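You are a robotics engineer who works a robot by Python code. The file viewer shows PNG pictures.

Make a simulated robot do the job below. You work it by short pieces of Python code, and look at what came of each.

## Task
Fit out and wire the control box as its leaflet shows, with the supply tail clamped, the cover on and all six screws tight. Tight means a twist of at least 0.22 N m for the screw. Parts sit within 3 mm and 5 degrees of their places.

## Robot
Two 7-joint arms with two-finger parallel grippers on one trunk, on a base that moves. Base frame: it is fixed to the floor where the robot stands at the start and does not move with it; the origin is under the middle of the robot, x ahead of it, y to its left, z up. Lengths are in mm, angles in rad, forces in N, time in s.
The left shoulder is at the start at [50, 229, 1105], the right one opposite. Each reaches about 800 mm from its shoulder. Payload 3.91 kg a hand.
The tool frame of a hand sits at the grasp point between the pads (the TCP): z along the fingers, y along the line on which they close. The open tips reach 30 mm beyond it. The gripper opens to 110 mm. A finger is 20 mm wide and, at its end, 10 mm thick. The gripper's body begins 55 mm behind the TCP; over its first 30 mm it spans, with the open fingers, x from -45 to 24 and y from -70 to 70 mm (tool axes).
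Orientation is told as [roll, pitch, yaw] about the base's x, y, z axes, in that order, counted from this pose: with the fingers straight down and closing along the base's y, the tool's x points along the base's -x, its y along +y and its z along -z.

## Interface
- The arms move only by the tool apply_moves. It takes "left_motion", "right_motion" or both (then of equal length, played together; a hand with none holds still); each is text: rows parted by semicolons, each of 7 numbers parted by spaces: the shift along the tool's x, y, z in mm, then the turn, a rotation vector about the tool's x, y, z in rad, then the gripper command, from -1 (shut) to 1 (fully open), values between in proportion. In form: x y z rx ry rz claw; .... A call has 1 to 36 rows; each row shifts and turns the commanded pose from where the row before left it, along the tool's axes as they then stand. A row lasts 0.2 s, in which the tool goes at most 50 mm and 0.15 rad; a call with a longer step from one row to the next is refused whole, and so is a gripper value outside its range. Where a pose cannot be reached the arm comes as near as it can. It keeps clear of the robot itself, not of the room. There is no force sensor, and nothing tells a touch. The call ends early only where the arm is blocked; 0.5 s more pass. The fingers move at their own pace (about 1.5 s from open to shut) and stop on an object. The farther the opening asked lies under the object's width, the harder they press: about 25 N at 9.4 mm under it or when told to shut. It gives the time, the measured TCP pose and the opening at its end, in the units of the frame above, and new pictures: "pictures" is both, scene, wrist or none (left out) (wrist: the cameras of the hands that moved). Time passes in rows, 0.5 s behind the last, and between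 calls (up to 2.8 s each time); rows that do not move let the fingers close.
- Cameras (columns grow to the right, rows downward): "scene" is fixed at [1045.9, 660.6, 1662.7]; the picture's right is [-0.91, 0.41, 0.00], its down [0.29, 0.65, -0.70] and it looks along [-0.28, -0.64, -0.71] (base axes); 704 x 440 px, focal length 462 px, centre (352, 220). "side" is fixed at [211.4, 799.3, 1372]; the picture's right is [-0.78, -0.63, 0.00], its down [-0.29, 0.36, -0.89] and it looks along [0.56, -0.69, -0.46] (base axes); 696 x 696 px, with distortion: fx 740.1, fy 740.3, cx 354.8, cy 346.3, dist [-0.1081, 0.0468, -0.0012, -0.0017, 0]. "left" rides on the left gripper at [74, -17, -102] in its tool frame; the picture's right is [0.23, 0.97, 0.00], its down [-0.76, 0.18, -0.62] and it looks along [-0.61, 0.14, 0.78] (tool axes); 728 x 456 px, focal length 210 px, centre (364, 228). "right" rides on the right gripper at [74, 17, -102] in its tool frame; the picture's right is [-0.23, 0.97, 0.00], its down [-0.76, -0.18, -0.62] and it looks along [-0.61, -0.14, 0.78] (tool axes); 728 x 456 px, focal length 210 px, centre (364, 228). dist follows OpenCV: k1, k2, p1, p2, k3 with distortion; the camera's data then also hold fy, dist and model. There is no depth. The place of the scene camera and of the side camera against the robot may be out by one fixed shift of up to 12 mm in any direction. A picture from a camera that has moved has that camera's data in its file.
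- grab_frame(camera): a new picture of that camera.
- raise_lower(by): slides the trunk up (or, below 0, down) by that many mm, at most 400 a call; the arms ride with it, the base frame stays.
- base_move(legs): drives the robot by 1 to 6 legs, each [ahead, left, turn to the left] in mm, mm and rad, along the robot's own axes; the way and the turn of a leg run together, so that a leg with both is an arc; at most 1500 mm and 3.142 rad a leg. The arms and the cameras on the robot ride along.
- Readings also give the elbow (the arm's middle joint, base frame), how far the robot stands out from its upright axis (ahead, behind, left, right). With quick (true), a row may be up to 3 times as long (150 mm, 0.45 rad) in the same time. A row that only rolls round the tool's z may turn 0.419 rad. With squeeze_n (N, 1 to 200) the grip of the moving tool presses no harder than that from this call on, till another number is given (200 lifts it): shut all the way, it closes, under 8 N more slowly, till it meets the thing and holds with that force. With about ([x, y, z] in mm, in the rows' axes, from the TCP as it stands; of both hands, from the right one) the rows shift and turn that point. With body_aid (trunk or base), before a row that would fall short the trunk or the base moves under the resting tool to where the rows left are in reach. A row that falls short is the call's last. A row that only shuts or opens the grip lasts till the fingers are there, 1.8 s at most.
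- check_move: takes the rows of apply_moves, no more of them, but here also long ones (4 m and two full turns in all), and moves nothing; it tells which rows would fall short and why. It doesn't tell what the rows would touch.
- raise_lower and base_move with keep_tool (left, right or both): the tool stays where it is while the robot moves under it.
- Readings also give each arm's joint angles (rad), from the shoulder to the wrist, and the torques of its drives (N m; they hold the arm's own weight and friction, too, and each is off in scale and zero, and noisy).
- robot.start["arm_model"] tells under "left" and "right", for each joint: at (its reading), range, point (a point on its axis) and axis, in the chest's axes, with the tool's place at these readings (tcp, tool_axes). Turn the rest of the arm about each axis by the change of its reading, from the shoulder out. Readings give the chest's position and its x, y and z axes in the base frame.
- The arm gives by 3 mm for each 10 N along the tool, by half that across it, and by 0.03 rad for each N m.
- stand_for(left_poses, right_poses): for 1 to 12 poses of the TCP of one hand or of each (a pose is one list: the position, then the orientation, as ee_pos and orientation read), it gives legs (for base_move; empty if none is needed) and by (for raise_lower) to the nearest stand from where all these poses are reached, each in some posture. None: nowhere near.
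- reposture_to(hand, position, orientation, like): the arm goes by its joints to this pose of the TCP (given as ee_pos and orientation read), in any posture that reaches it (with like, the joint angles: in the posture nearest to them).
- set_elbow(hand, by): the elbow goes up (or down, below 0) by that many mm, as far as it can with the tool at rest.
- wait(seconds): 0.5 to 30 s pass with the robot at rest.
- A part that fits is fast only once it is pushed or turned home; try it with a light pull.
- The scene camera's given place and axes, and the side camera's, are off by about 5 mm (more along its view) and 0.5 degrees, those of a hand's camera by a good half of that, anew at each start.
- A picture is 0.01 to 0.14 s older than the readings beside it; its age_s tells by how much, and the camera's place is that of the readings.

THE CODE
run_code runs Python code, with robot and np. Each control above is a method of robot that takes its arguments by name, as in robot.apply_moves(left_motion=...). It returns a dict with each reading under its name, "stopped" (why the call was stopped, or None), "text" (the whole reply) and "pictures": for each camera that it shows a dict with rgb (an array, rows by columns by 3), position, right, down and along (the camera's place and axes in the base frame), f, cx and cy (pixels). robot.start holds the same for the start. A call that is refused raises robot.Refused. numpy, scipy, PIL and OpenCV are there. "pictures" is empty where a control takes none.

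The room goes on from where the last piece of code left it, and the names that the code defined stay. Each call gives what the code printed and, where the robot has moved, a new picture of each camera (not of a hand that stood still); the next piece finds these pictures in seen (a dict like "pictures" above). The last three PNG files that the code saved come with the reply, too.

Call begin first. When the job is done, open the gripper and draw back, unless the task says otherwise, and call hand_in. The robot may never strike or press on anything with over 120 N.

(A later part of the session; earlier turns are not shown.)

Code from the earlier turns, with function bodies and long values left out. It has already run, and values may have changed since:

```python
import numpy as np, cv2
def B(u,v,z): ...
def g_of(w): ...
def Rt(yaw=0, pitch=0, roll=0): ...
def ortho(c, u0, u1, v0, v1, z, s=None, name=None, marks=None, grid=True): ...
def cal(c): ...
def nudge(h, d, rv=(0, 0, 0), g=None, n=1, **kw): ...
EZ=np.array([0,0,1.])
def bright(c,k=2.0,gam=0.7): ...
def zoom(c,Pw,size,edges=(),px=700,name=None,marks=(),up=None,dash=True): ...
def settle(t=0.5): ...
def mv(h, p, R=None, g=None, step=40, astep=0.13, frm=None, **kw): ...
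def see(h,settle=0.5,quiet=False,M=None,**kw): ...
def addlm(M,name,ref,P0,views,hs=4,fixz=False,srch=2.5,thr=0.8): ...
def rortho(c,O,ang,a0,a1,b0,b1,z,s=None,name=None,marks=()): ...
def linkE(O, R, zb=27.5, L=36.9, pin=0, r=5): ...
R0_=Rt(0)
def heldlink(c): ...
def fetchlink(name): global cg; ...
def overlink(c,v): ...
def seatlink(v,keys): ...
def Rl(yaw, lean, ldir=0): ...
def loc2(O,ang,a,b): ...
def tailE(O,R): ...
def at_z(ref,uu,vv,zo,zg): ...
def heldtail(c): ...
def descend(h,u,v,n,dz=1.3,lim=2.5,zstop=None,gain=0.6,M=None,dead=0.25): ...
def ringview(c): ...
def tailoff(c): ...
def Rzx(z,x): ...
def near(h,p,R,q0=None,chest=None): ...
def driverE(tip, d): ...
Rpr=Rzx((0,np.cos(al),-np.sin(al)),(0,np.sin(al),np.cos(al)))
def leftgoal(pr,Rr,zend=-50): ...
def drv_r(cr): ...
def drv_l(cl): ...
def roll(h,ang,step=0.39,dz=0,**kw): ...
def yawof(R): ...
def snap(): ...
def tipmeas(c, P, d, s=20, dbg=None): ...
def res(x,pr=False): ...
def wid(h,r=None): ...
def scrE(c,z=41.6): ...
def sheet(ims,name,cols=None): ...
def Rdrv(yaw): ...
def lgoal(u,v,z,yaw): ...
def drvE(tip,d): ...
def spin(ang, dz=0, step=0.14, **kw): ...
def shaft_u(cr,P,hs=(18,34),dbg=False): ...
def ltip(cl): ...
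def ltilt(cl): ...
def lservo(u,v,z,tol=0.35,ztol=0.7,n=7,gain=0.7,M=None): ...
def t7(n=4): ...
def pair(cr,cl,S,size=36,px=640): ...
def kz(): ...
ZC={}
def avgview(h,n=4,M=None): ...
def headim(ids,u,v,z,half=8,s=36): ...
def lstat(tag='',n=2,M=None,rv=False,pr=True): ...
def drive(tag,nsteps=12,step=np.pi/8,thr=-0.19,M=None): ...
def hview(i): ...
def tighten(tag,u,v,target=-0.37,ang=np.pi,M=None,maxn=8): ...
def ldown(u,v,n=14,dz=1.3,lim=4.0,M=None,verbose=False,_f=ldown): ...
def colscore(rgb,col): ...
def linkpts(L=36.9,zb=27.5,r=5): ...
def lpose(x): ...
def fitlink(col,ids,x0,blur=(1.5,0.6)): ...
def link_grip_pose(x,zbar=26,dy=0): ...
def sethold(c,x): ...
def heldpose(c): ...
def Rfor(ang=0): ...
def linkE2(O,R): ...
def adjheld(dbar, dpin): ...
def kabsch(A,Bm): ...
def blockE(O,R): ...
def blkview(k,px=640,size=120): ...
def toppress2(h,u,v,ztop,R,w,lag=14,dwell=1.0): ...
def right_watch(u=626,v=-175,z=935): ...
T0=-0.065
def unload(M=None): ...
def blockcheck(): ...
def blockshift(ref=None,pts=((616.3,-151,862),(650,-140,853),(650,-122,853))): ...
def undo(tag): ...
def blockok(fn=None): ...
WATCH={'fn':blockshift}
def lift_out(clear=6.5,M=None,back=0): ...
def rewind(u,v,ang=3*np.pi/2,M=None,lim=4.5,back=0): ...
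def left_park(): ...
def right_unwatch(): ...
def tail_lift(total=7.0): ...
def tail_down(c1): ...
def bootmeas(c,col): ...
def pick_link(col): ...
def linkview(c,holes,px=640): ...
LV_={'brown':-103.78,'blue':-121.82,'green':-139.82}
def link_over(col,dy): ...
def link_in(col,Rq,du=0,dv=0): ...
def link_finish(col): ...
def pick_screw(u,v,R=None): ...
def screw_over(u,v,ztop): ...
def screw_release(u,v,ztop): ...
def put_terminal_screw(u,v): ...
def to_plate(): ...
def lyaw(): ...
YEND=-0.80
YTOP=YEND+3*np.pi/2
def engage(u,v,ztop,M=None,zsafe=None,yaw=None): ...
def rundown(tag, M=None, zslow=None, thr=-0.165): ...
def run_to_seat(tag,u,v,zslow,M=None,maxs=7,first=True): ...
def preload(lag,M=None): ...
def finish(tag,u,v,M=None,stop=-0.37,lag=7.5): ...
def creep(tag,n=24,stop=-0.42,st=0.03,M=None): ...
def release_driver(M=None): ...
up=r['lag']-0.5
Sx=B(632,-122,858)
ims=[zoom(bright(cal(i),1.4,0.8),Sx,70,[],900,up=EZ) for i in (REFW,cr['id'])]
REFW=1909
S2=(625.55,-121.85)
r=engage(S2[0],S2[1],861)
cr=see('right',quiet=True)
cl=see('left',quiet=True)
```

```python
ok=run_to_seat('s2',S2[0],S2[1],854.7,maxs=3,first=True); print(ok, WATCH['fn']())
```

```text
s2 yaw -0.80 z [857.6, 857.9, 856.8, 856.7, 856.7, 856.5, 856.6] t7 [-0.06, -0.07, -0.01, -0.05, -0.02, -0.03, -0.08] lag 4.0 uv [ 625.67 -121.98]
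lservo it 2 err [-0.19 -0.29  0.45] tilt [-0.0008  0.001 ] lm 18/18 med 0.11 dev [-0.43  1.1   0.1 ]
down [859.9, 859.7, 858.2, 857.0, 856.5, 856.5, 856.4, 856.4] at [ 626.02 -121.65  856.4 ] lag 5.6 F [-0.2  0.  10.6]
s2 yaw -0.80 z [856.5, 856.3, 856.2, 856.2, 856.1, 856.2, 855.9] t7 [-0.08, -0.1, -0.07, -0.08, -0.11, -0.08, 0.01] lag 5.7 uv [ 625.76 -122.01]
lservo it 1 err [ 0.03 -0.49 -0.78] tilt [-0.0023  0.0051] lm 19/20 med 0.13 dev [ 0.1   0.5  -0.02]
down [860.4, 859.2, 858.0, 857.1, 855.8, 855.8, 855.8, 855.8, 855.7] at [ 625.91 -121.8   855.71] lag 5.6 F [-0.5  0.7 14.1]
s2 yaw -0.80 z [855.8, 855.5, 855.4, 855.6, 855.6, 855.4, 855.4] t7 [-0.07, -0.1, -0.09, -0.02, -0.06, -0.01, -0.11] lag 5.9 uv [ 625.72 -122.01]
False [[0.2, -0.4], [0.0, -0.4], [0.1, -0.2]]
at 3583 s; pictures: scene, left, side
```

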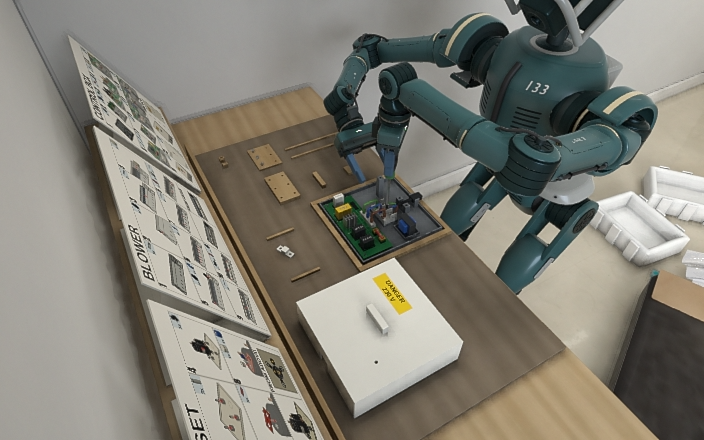

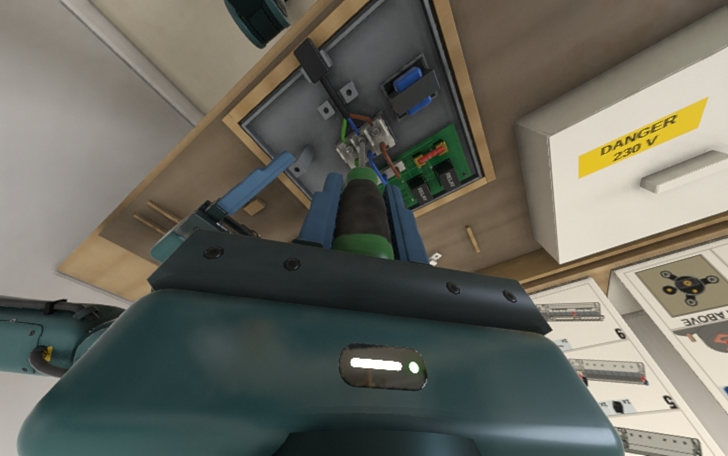

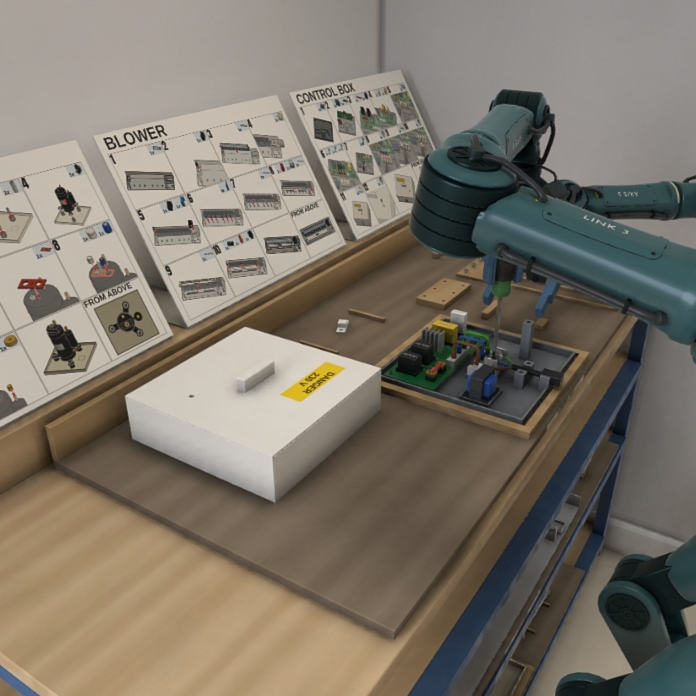

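```python
S2=(625.75,-122.0)
ok=run_to_seat('s2',S2[0],S2[1],854.7,maxs=4,first=False); print(ok, WATCH['fn']())
```

```text
lservo it 2 err [ 0.01 -0.45  0.11] tilt [-0.002   0.0016] lm 19/20 med 0.16 dev [0.8  0.57 0.06]
down [859.1, 857.5, 856.1, 855.4, 855.3, 855.2, 855.2, 855.2] at [ 625.94 -121.81  855.21] lag 5.3 F [ 0.2  0.4 11.2]
s2 yaw -0.80 z [855.2, 854.9, 854.9, 854.9, 854.8, 855.1, 854.7] t7 [-0.08, -0.04, -0.12, -0.07, -0.12, -0.05, -0.03] lag 5.4 uv [ 625.73 -122.  ]
lservo it 0 err [-0.26 -0.38  0.14] tilt [-0.0013  0.0044] lm 17/18 med 0.13 dev [-0.21  0.84 -0.2 ]
down [858.4, 857.0, 855.9, 854.6, 854.5, 854.5, 854.7, 854.6] at [ 625.9  -121.93  854.57] lag 5.4 F [-0.6  2.1  9.8]
s2 yaw -0.76 z [854.6, 854.5, 854.4, 854.5, 854.5, 854.4, 854.3, 854.3, 854.2, 854.4, 854.4, 854.2] t7 [-0.1, -0.08, -0.07, -0.06, -0.08, -0.08, -0.08, -0.04, -0.08, -0.06, -0.1, -0.04] lag 5.6 uv [ 625.66 -122.03]
lservo it 1 err [ 0.04  0.32 -0.24] tilt [ 0.0002 -0.0002] lm 19/20 med 0.18 dev [-0.59  1.06  0.04]
down [859.2, 857.2, 856.0, 854.5, 854.2, 854.2, 854.1, 854.1] at [ 625.95 -121.88  854.06] lag 5.1 F [ 0.5  2.  10.6]
s2 yaw 0.85 z [854.1, 854.1, 853.9, 854.1, 853.9, 853.7, 853.8, 853.9] t7 [-0.08, -0.06, -0.07, -0.08, -0.11, -0.16, -0.16, -0.18] lag 5.3 uv [ 625.8  -122.13]
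True [[0.3, -0.3], [0.1, -0.4], [0.1, -0.3]]
at 3714 s; pictures: scene, left, side
```

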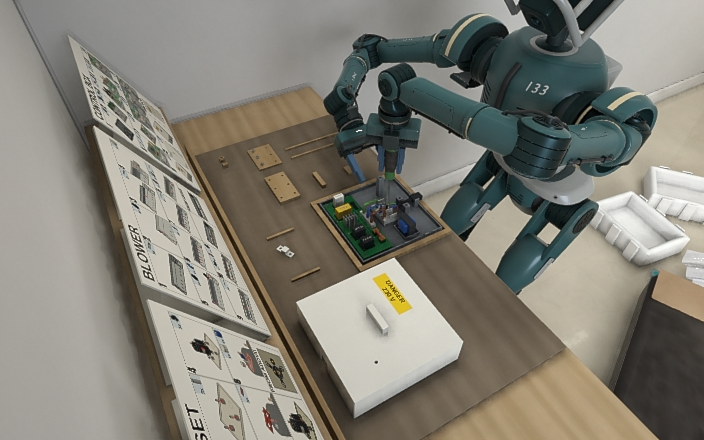

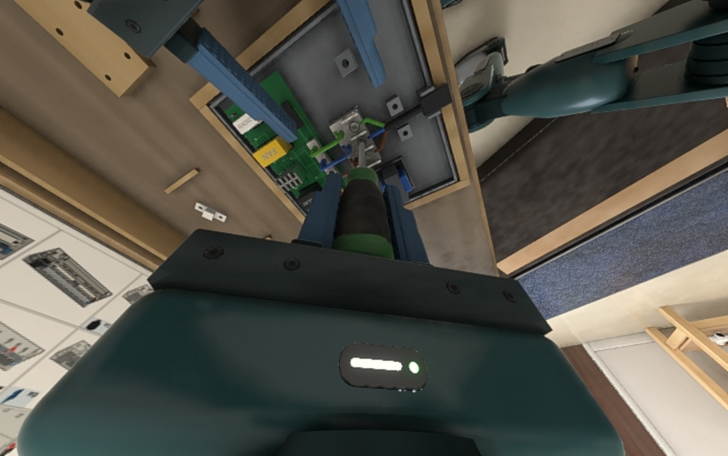

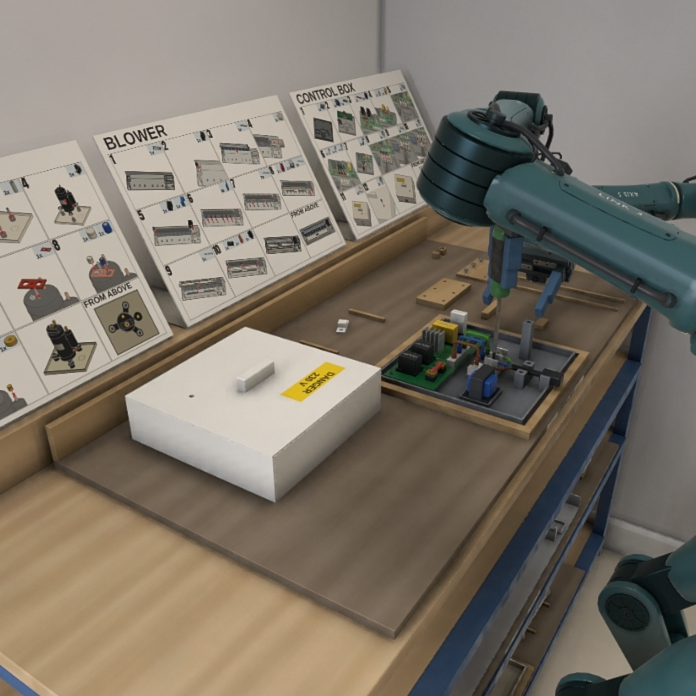

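```python
rewind(S2[0],S2[1],ang=np.pi,back=-0.05)
r=finish('s2',S2[0],S2[1],stop=-0.37); print(WATCH['fn']())
```

```text
lservo it 4 err [-0.87 -0.12  0.58] tilt [-0.0014  0.0067] lm 19/20 med 0.18 dev [0.4  1.17 0.38]
down [857.4, 856.0, 854.6, 853.7, 853.8, 853.8, 853.8, 853.8] at [ 626.07 -121.86  853.79] lag 5.7 F [-1.6  1.4 11. ]
s2 yaw 1.05 q7 -0.70 vis [ 625.36 -122.71  853.78] lag 7.5 t7 -0.380 w 29.1
  coarse [-0.06, -0.16, -0.2, -0.23] fine [-0.27, -0.18, -0.28, -0.27, -0.19, -0.27, -0.29, -0.26, -0.24, -0.25, -0.24, -0.34, -0.27, -0.25, -0.25, -0.29, -0.17, -0.24, -0.28, -0.24, -0.25, -0.19, -0.31, -0.17, -0.21, -0.3, -0.33, -0.35, -0.29, -0.3, -0.32, -0.31, -0.15, -0.36, -0.23, -0.37, -0.3, -0.32, -0.32, -0.27, -0.33, -0.31, -0.35, -0.29, -0.32, -0.3, -0.29, -0.36, -0.33, -0.35, -0.24, -0.44, ('avg', -0.295), -0.28, -0.38, ('avg', -0.307), -0.31, -0.35, -0.3, -0.35, -0.26, -0.35, -0.29, -0.36, -0.37, -0.38, ('avg', -0.33), -0.34, -0.35, -0.41, ('avg', -0.315), -0.4, ('avg', -0.312), -0.38, ('avg', -0.337), -0.38, ('avg', -0.348), -0.34, -0.44, ('avg', -0.343), -0.43, ('avg', -0.342), -0.33, -0.43, ('avg', -0.328), -0.36, -0.35, -0.39, ('avg', -0.348), -0.46, ('avg', -0.343), -0.43, ('avg', -0.362)] turned 3.00
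[[0.4, -0.3], [0.0, -0.4], [0.3, -0.0]]
at 3843 s; pictures: scene, left, side
```

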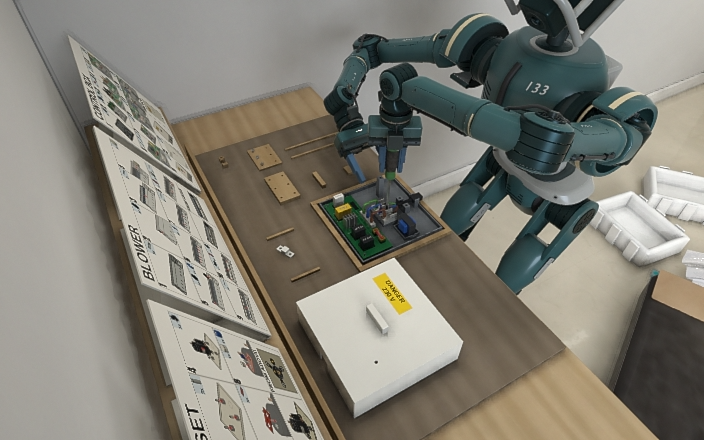

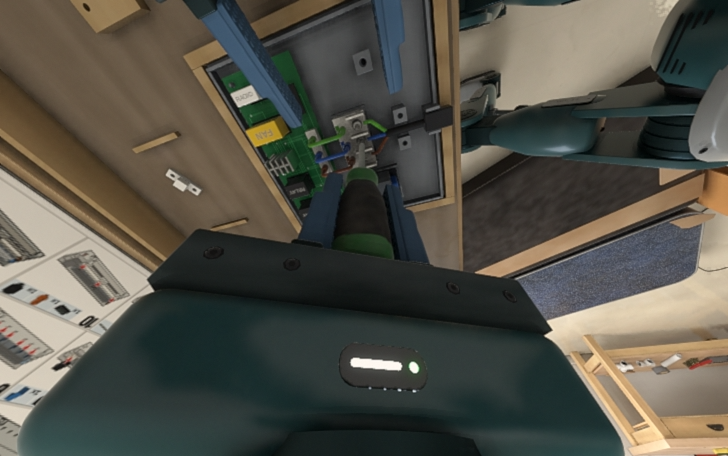

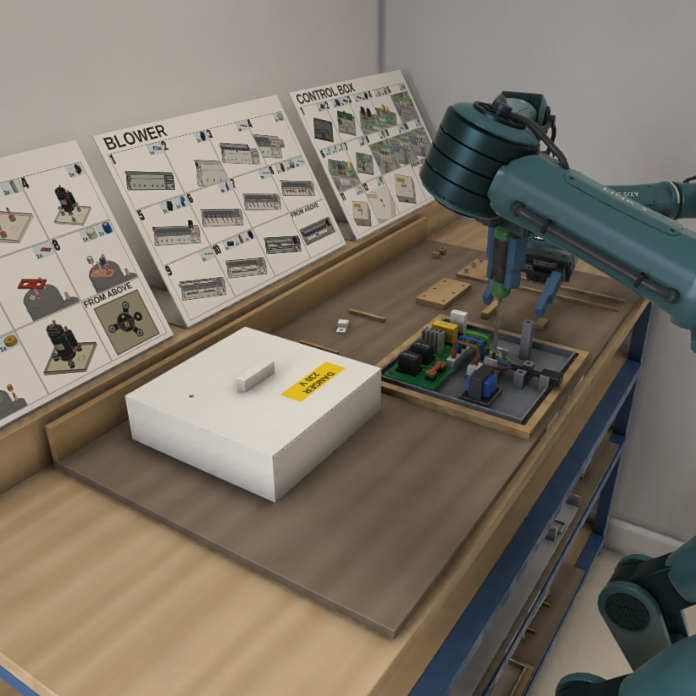

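```python
def creep2(tag,n=16,stop=-0.405,st=0.015):
    o=[]
    for it in range(n):
        spin(st); x=t7(6)[0][6]; o.append(round(x,3))
        if x<stop: break
    print(o); return lstat(tag,n=6)
def release2(M=None,back=0.05,clear=8):
    o=[]
    for i in range(12):
        net=t7(4)[0][6]-T0; o.append(round(net,2))
        if net>-0.06: break
        spin(-0.025)
    spin(-back); net=t7(6)[0][6]-T0; o.append(round(net,2))
    print('unload',o)
    if net>0.09: spin(0.02); print(' too far back; now',t7(6)[0][6]-T0)
    r=lstat('pre',n=1,M=M,pr=False); up=max(r['lag']-0.5,0); nudge('left',(0,0,up),n=4); ZC['cmd']+=up
    zs=[]
    for k in range(6):
        nudge('left',(0,0,1.4),n=2); ZC['cmd']+=1.4; r1=lstat('up',n=1,M=M,pr=False); zs.append(round(r1['t'][2],1)); blockok(WATCH['fn'])
        if r1['t'][2]>r['t'][2]+5: break
    print('rise',zs,'watch',WATCH['fn']())
    nudge('left',(0,0,clear),n=2)
creep2('s2'); print(WATCH['fn']())
```

```text
[-0.442]
s2 yaw 1.04 q7 -0.72 vis [ 625.36 -122.68  853.72] lag 7.4 t7 -0.468 w 29.1
[[0.3, -0.3], [0.0, -0.4], [0.3, -0.1]]
at 3850 s; pictures: scene, side
```

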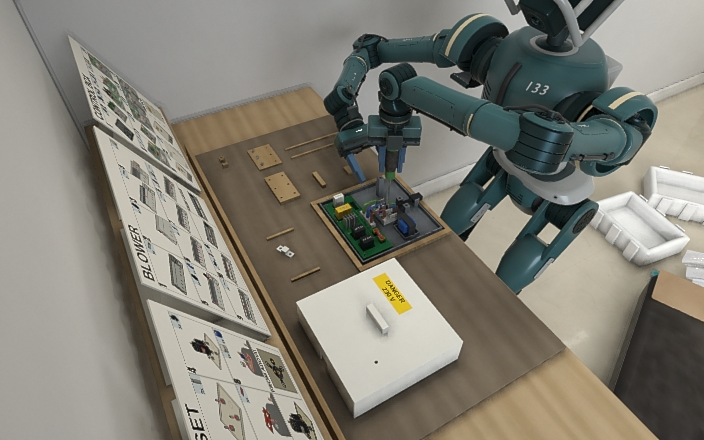

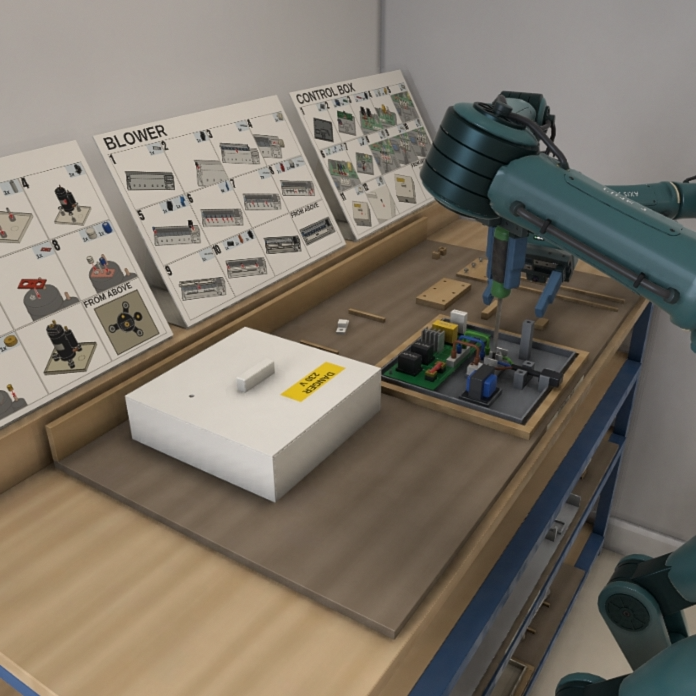

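```python
def release2(M=None,back=0.05,clear=8,push=10):
    o=[]
    for i in range(12):
        net=t7(4)[0][6]-T0; o.append(round(net,2))
        if net>-0.06: break
        spin(-0.025)
    spin(-back); net=t7(6)[0][6]-T0; o.append(round(net,2))
    print('unload',o)
    if net>0.09: spin(0.02); print(' too far back; now',t7(6)[0][6]-T0)
    if push: preload(push,M); settle(1.0)
    r=lstat('pre',n=1,M=M,pr=False); up=max(r['lag']-0.5,0); nudge('left',(0,0,up),n=4); ZC['cmd']+=up
    zs=[]
    for k in range(6):
        nudge('left',(0,0,1.4),n=2); ZC['cmd']+=1.4; r1=lstat('up',n=1,M=M,pr=False); zs.append(round(r1['t'][2],1)); blockok(WATCH['fn'])
        if r1['t'][2]>r['t'][2]+5: break
    print('rise',zs,'watch',WATCH['fn']())
    nudge('left',(0,0,clear),n=2)
release2()
```

```text
unload [-0.39, -0.02, -0.03]
rise [854.4, 855.1, 857.3, 858.1, 859.9] watch [[0.4, -0.3], [0.3, -0.2], [0.2, -0.0]]
at 3872 s; pictures: scene, left, side
```

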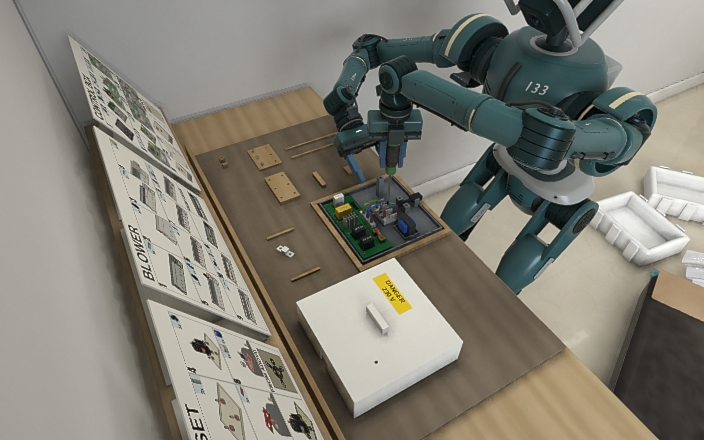

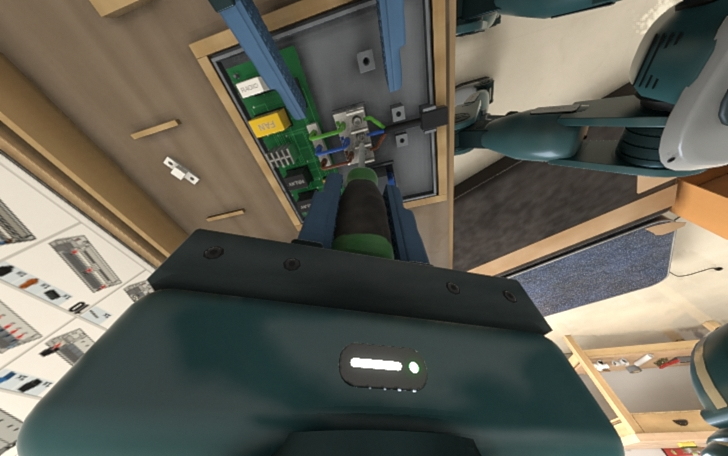

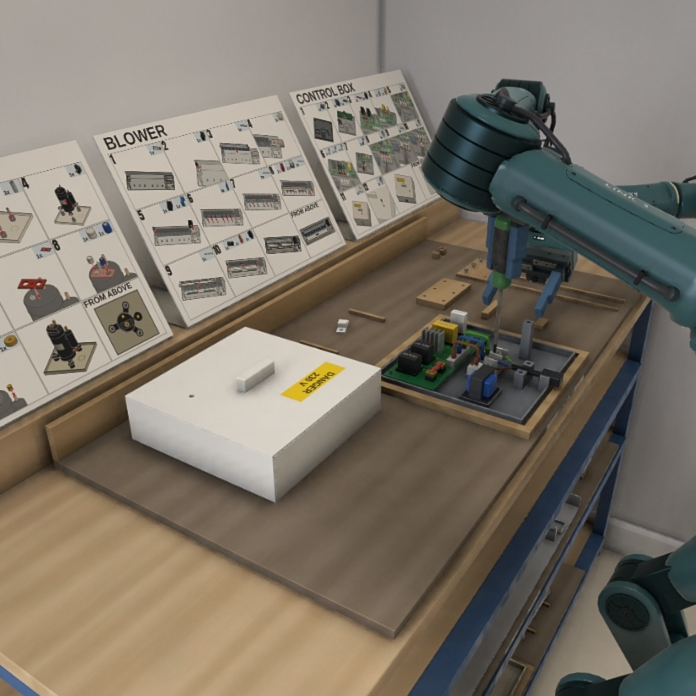

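```python
mv('right',B(625,-218,936),Rpr,step=15)
nudge('left',(0,0,35),n=3)
cr=see('right'); print(WATCH['fn']())
REFW_old=REFW; REFW=cr['id']; print(WATCH['fn']())
S3=(625.8,-140.0)
r=engage(S3[0],S3[1],861)
cr=see('right',quiet=True); cl=see('left',quiet=True)
lstat('eng'); print(WATCH['fn']())
sheet(pair(cr,cl,B(S3[0],S3[1],857)),'a.png',2)
```

```text
view 2105 tcp [ 623.91 -218.92  934.88] ori [-0.0117  1.0755 -1.5825] w 70.4 lm 12/13 med 0.11 dev [-0.09  1.24  0.13]
[[0.2, -0.3], [0.1, -0.3], None]
[[0.0, -0.0], [0.0, 0.0], [0.0, 0.0]]
lservo it 1 err [-0.39 -0.06 -1.  ] tilt [-0.     -0.0012] lm 20/22 med 0.14 dev [ 0.12  0.7  -0.14]
lservo it 6 err [-0.12 -0.65  0.66] tilt [-0.0003  0.0001] lm 20/22 med 0.13 dev [-1.11  1.16 -0.16]
down [861.4, 860.2, 858.9, 858.4, 857.8, 857.8, 857.8] at [ 626.1  -139.19  857.76] lag 4.0 F [1.1 0.1 7.5]
eng yaw 4.30 q7 2.29 vis [ 626.07 -139.22  857.77] lag 4.0 t7 -0.075 w 29.1
[[0.0, -0.0], [-0.2, 0.2], [0.2, 0.5]]
at 3902 s; pictures: scene, right, left, side, a.png
```

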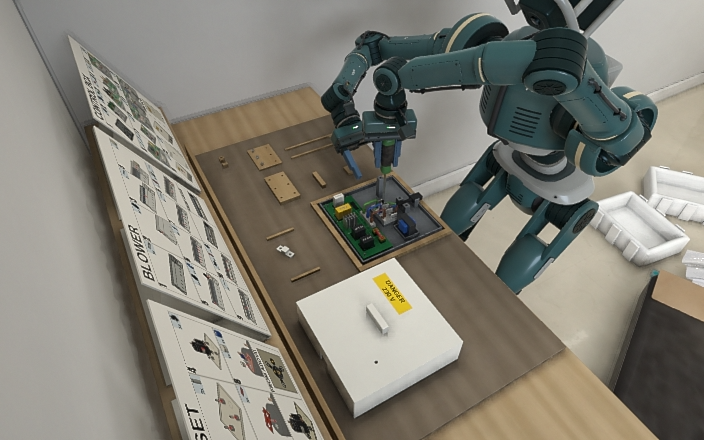

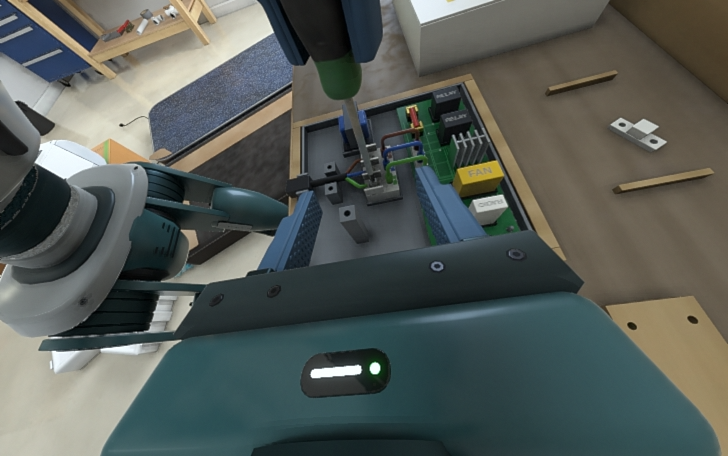

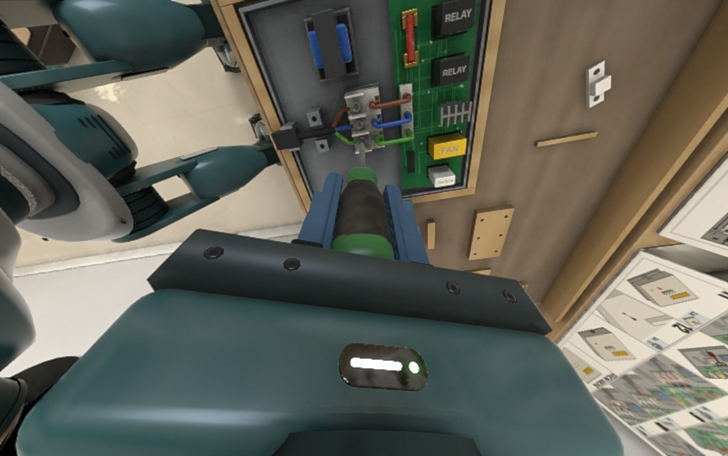

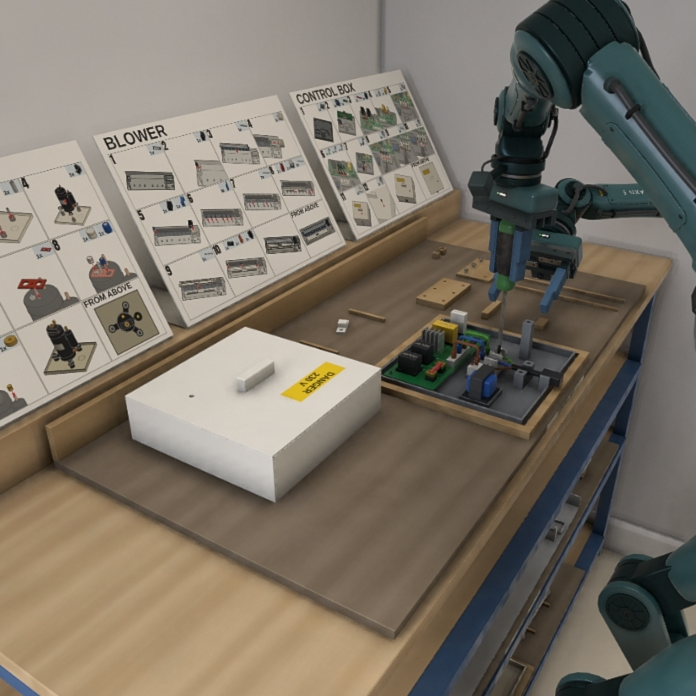

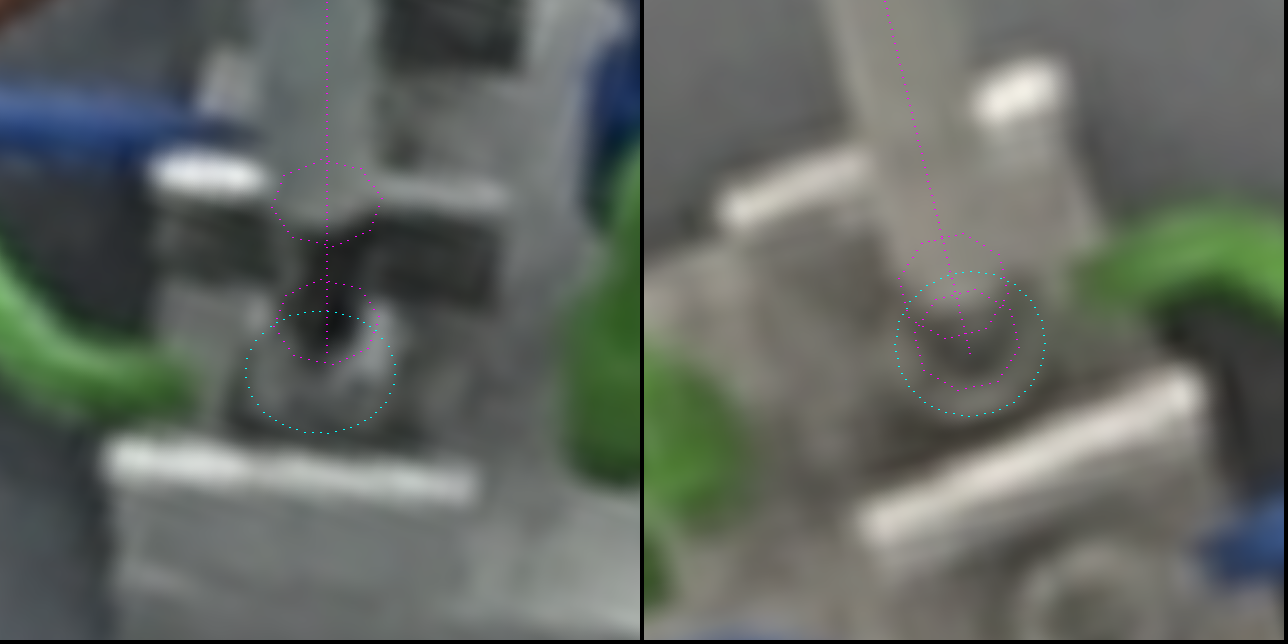

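```python
WATCH['fn']=lambda: blockshift(REFW,((616.3,-151,862),(650,-140,853),(636.5,-151,862)))
print(WATCH['fn']())
ok=run_to_seat('s3',S3[0],S3[1],854.7,maxs=7,first=True); print(ok, WATCH['fn']())
```

```text
[[0.0, -0.0], [-0.1, 0.2], [-0.1, -0.1]]
s3 yaw -0.80 z [857.8, 857.7, 856.8, 856.7, 856.4, 856.5, 856.4] t7 [-0.07, -0.04, -0.07, -0.06, -0.12, -0.11, -0.1] lag 3.3 uv [ 625.68 -140.08]
  unloaded in 0 1 steps, net -0.03 0.03
lservo it 1 err [-0.15  0.45 -0.01] tilt [-0.0008  0.0005] lm 18/18 med 0.12 dev [-0.51  1.56  0.7 ]
down [860.2, 858.9, 858.0, 856.6, 856.4, 856.4, 856.4, 856.4] at [ 626.12 -139.58  856.37] lag 5.3 F [ 1.4  1.8 10.1]
s3 yaw -0.80 z [856.3, 856.1, 856.1, 856.0, 856.0, 855.9, 855.7] t7 [-0.1, -0.09, -0.04, -0.05, -0.1, -0.13, -0.02] lag 5.3 uv [ 625.62 -140.04]
lservo it 1 err [ 0.02 -0.54  0.06] tilt [-0.      0.0002] lm 16/16 med 0.09 dev [-0.28  1.95 -0.09]
down [859.6, 858.2, 856.8, 856.2, 855.7, 855.7, 855.8, 855.6] at [ 626.11 -139.7   855.65] lag 5.2 F [ 0.  -0.9  8.1]
s3 yaw -0.80 z [855.7, 855.6, 855.4, 855.5, 855.2, 855.3, 855.2] t7 [-0.12, -0.05, -0.11, -0.12, -0.07, -0.14, -0.15] lag 5.4 uv [ 625.6  -140.08]
lservo it 1 err [-0.1   0.47 -0.46] tilt [ 0.0001 -0.0027] lm 17/18 med 0.10 dev [-0.26  1.46  0.25]
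down [859.0, 858.7, 857.2, 856.0, 855.2, 855.1, 855.1, 855.1] at [ 625.88 -139.72  855.07] lag 4.8 F [-0.1 -0.2 11.2]
s3 yaw -0.80 z [855.2, 855.0, 854.9, 854.8, 854.7, 854.7, 854.6] t7 [-0.09, -0.14, -0.12, -0.03, -0.09, -0.09, -0.04] lag 4.9 uv [ 625.63 -140.04]
lservo it 2 err [-0.18 -0.49 -0.44] tilt [ 0.0023 -0.001 ] lm 16/17 med 0.12 dev [-0.81  1.16 -0.26]
down [858.2, 856.8, 856.2, 854.9, 854.6, 854.5, 854.4, 854.4] at [ 626.08 -139.76  854.44] lag 4.8 F [-0.  -0.1 11.4]
s3 yaw -0.76 z [854.5, 854.4, 854.3, 854.3, 854.3, 854.2, 854.3, 854.1, 854.3, 854.1, 854.1, 854.0] t7 [-0.14, -0.09, -0.12, -0.08, -0.13, -0.08, -0.1, -0.09, -0.1, -0.08, -0.08, -0.09] lag 4.9 uv [ 625.63 -140.1 ]
lservo it 4 err [-0.75 -0.01  0.22] tilt [0.0024 0.0011] lm 18/18 med 0.09 dev [0.08 1.92 0.04]
down [857.5, 856.4, 856.0, 854.2, 853.9, 854.0, 853.9, 854.0] at [ 626.06 -139.84  853.96] lag 5.5 F [ 0.1  1.3 11. ]
s3 yaw 0.07 z [854.0, 853.8, 853.8, 853.7, 853.7, 853.6, 853.7, 853.6, 853.6, 853.7] t7 [-0.1, -0.08, -0.04, -0.06, -0.06, -0.11, -0.12, -0.16, -0.16, -0.19] lag 5.7 uv [ 625.7  -140.23]
True [[-0.2, -0.0], [-0.1, 0.1], [0.0, -0.2]]
at 4140 s; pictures: scene, left, side
```

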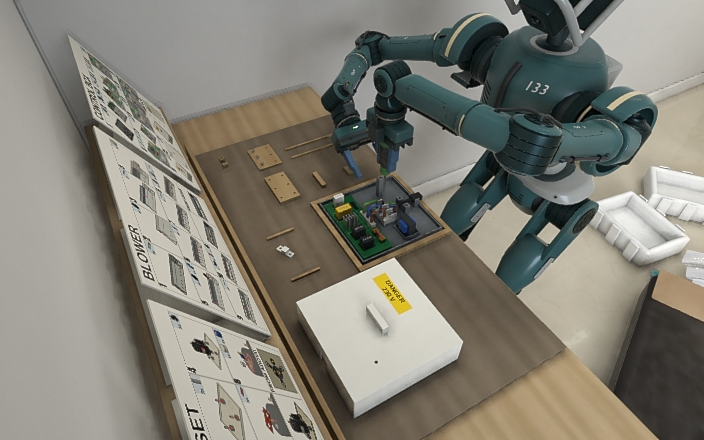

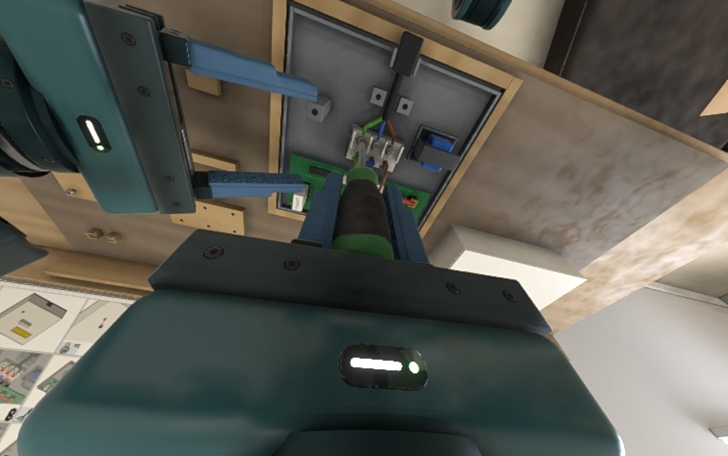

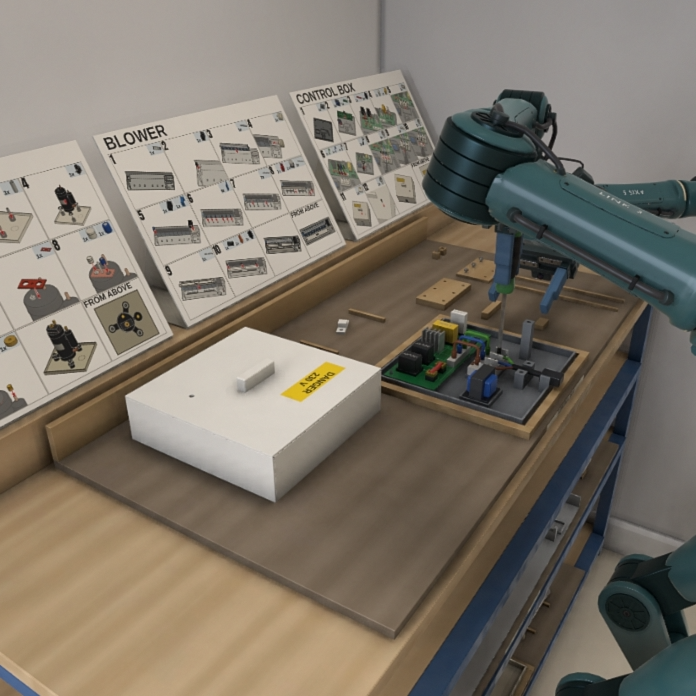

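```python
rewind(S3[0],S3[1],ang=np.pi,back=-0.05)
r=finish('s3',S3[0],S3[1],stop=-0.37); print(WATCH['fn']())
if r['t7']>-0.42: creep2('s3'); print(WATCH['fn']())
```

```text
lservo it 2 err [-0.02  0.05 -0.65] tilt [ 0.0012 -0.0011] lm 21/23 med 0.23 dev [-0.68  1.01  0.72]
down [857.3, 856.2, 854.8, 853.6, 853.6, 853.6, 853.6, 853.6, 853.5] at [ 626.1  -139.99  853.52] lag 5.6 F [-0.1 -0.6 12.9]
s3 yaw 0.86 q7 -0.91 vis [ 625.21 -140.7   853.6 ] lag 7.5 t7 -0.338 w 29.1
  coarse [-0.03, -0.2, -0.23] fine [-0.26, -0.27, -0.22, -0.32, -0.34, -0.23, -0.26, -0.23, -0.33, -0.23, -0.29, -0.3, -0.33, -0.31, -0.32, -0.27, -0.28, -0.23, -0.3, -0.29, -0.34, -0.27, -0.31, -0.38, ('avg', -0.268), -0.27, -0.23, -0.25, -0.27, -0.35, -0.27, -0.29, -0.34, -0.37, -0.34, -0.25, -0.32, -0.31, -0.33, -0.31, -0.33, -0.24, -0.3, -0.27, -0.3, -0.36, -0.33, -0.36, -0.33, -0.3, -0.4, ('avg', -0.315), -0.39, ('avg', -0.322), -0.36, -0.34, -0.32, -0.27, -0.37, -0.31, -0.4, ('avg', -0.31), -0.42, ('avg', -0.347), -0.38, ('avg', -0.327), -0.42, ('avg', -0.335), -0.34, -0.39, ('avg', -0.332), -0.29, -0.44, ('avg', -0.332), -0.36, -0.39, ('avg', -0.397)] turned 2.41
[[-0.1, -0.2], [-0.2, -0.2], [-0.2, -0.4]]
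[-0.447]
s3 yaw 0.85 q7 -0.92 vis [ 625.26 -140.65  853.37] lag 7.3 t7 -0.367 w 29.1
[[-0.2, -0.2], [-0.3, -0.2], [-0.4, -0.4]]
at 4253 s; pictures: scene, left, side
```

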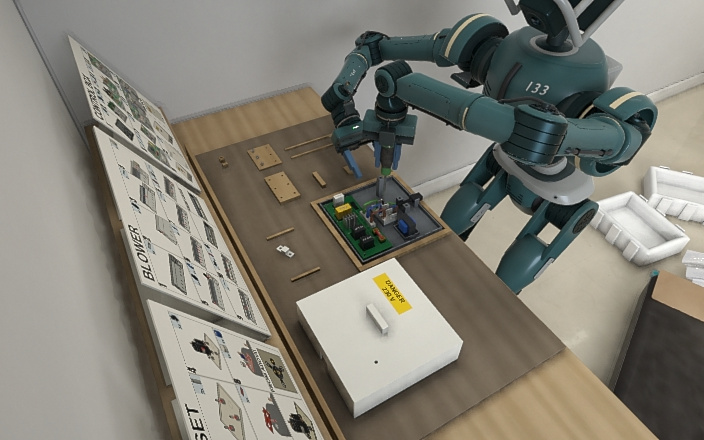

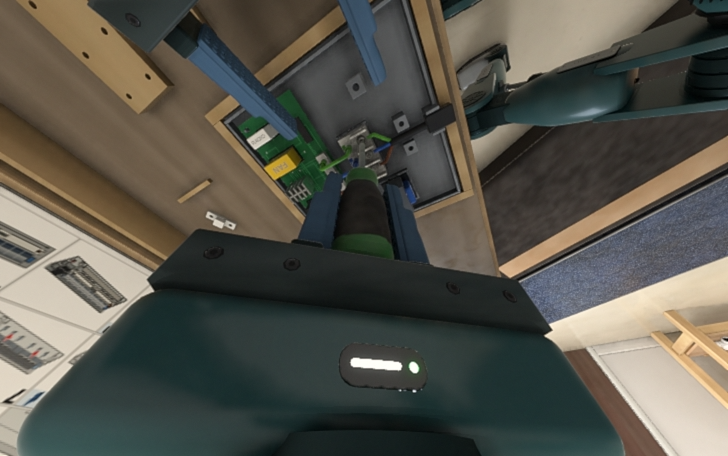

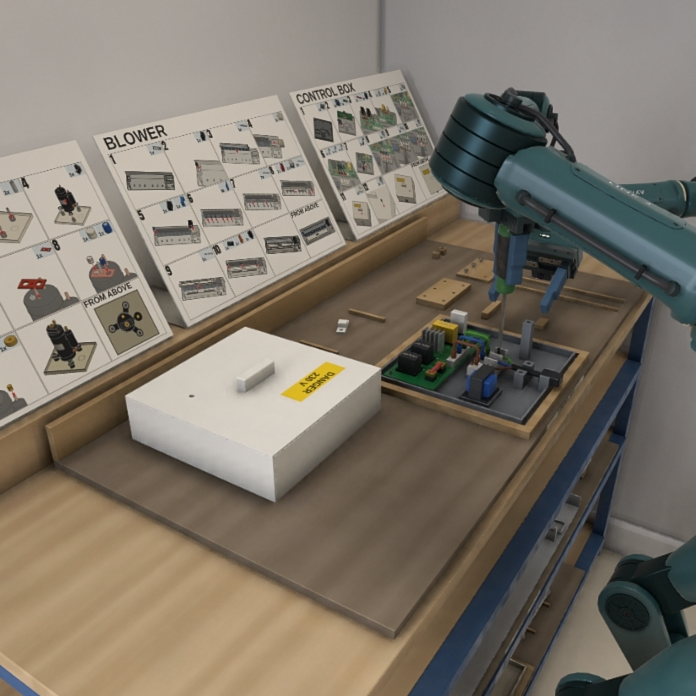

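```python
release2()
nudge('left',(0,0,70),n=3)
cr=see('right'); print(WATCH['fn']())
Sx=B(632,-122,858)
ims=[zoom(bright(cal(i),1.4,0.8),Sx,70,[],900,up=EZ) for i in (REFW,cr['id'])]
sheet(ims,'a.png',2)
left_park()
```

```text
unload [-0.33, 0.02, 0.0]
rise [853.3, 854.6, 856.5, 857.2, 858.9] watch [[-0.2, 0.3], [-0.3, 0.2], [-0.4, 0.3]]
view 2303 tcp [ 624.01 -218.91  934.81] ori [-0.0124  1.0745 -1.5826] w 70.4 lm 12/12 med 0.10 dev [ 0.09  0.77 -0.4 ]
[[-0.1, 0.3], [-0.3, 0.3], [-0.4, 0.4]]
at 4279 s; pictures: scene, left, side, a.png
```

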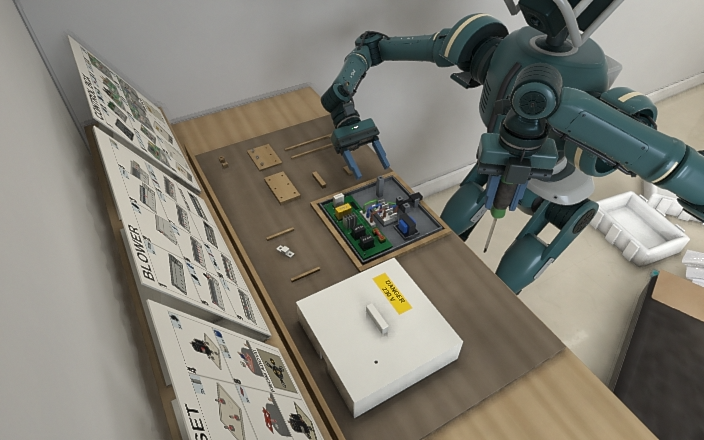

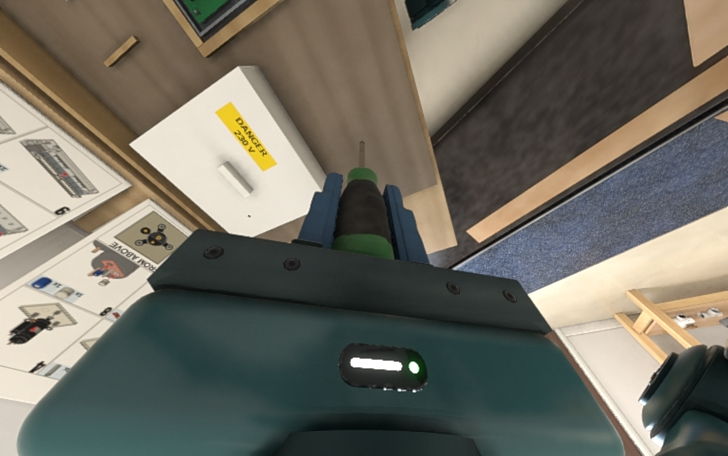

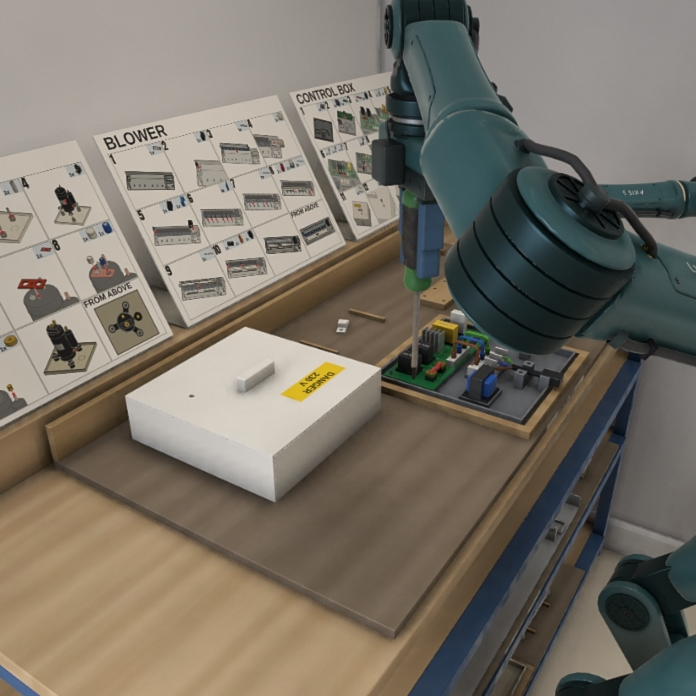

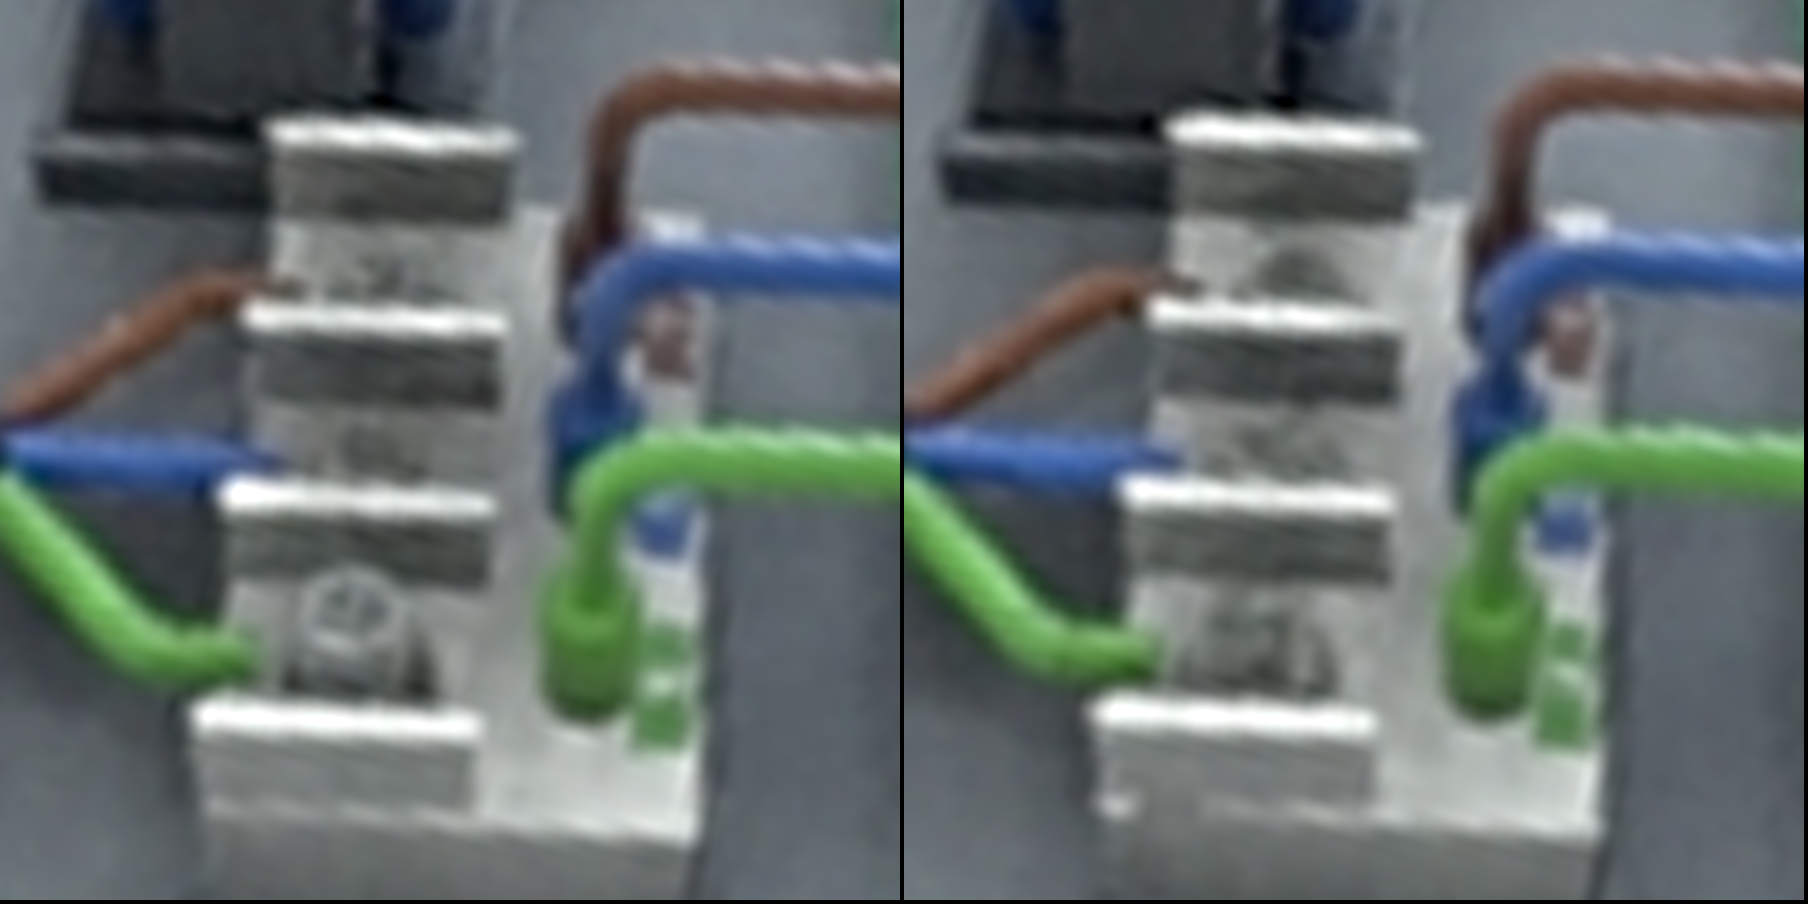

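```python
mv('right',B(626,-215,985),Rpr)
mv('right',B(626,-200,985),Rt(-np.pi/2))
mv('right',B(629,-150,975),Rt(-0.7))
mv('right',B(629,-121.8,945),R0_,g=g_of(8))
c=see('right'); cA=c
toppress2('right',629,-121.8,862.4,R0_,8,lag=14)
nudge('right',(0,0,45),n=3); c=see('right'); print(LV_)
sheet([ortho(bright(cal(k['id']),1.3,0.85),600,700,-170,-80,860,s=9) for k in (cA,c)],'a.png',2)
```

```text
view 2305 tcp [ 628.48 -119.94  944.63] ori [0.0036 0.0012 0.0068] w 9.8 lm 13/17 med 0.20 dev [-0.44  1.3  -0.21]
  pressed: tip at [ 628.84 -122.4   862.25] F [-2.4 -3.7 25.8]
view 2310 tcp [ 628.14 -122.99  947.69] ori [-0.0041  0.0037 -0.0025] w 9.4 lm 15/16 med 0.18 dev [ 0.11  1.33 -0.21]
{'brown': -103.78, 'blue': -121.82, 'green': -139.82}
at 4299 s; pictures: scene, right, side, a.png
```

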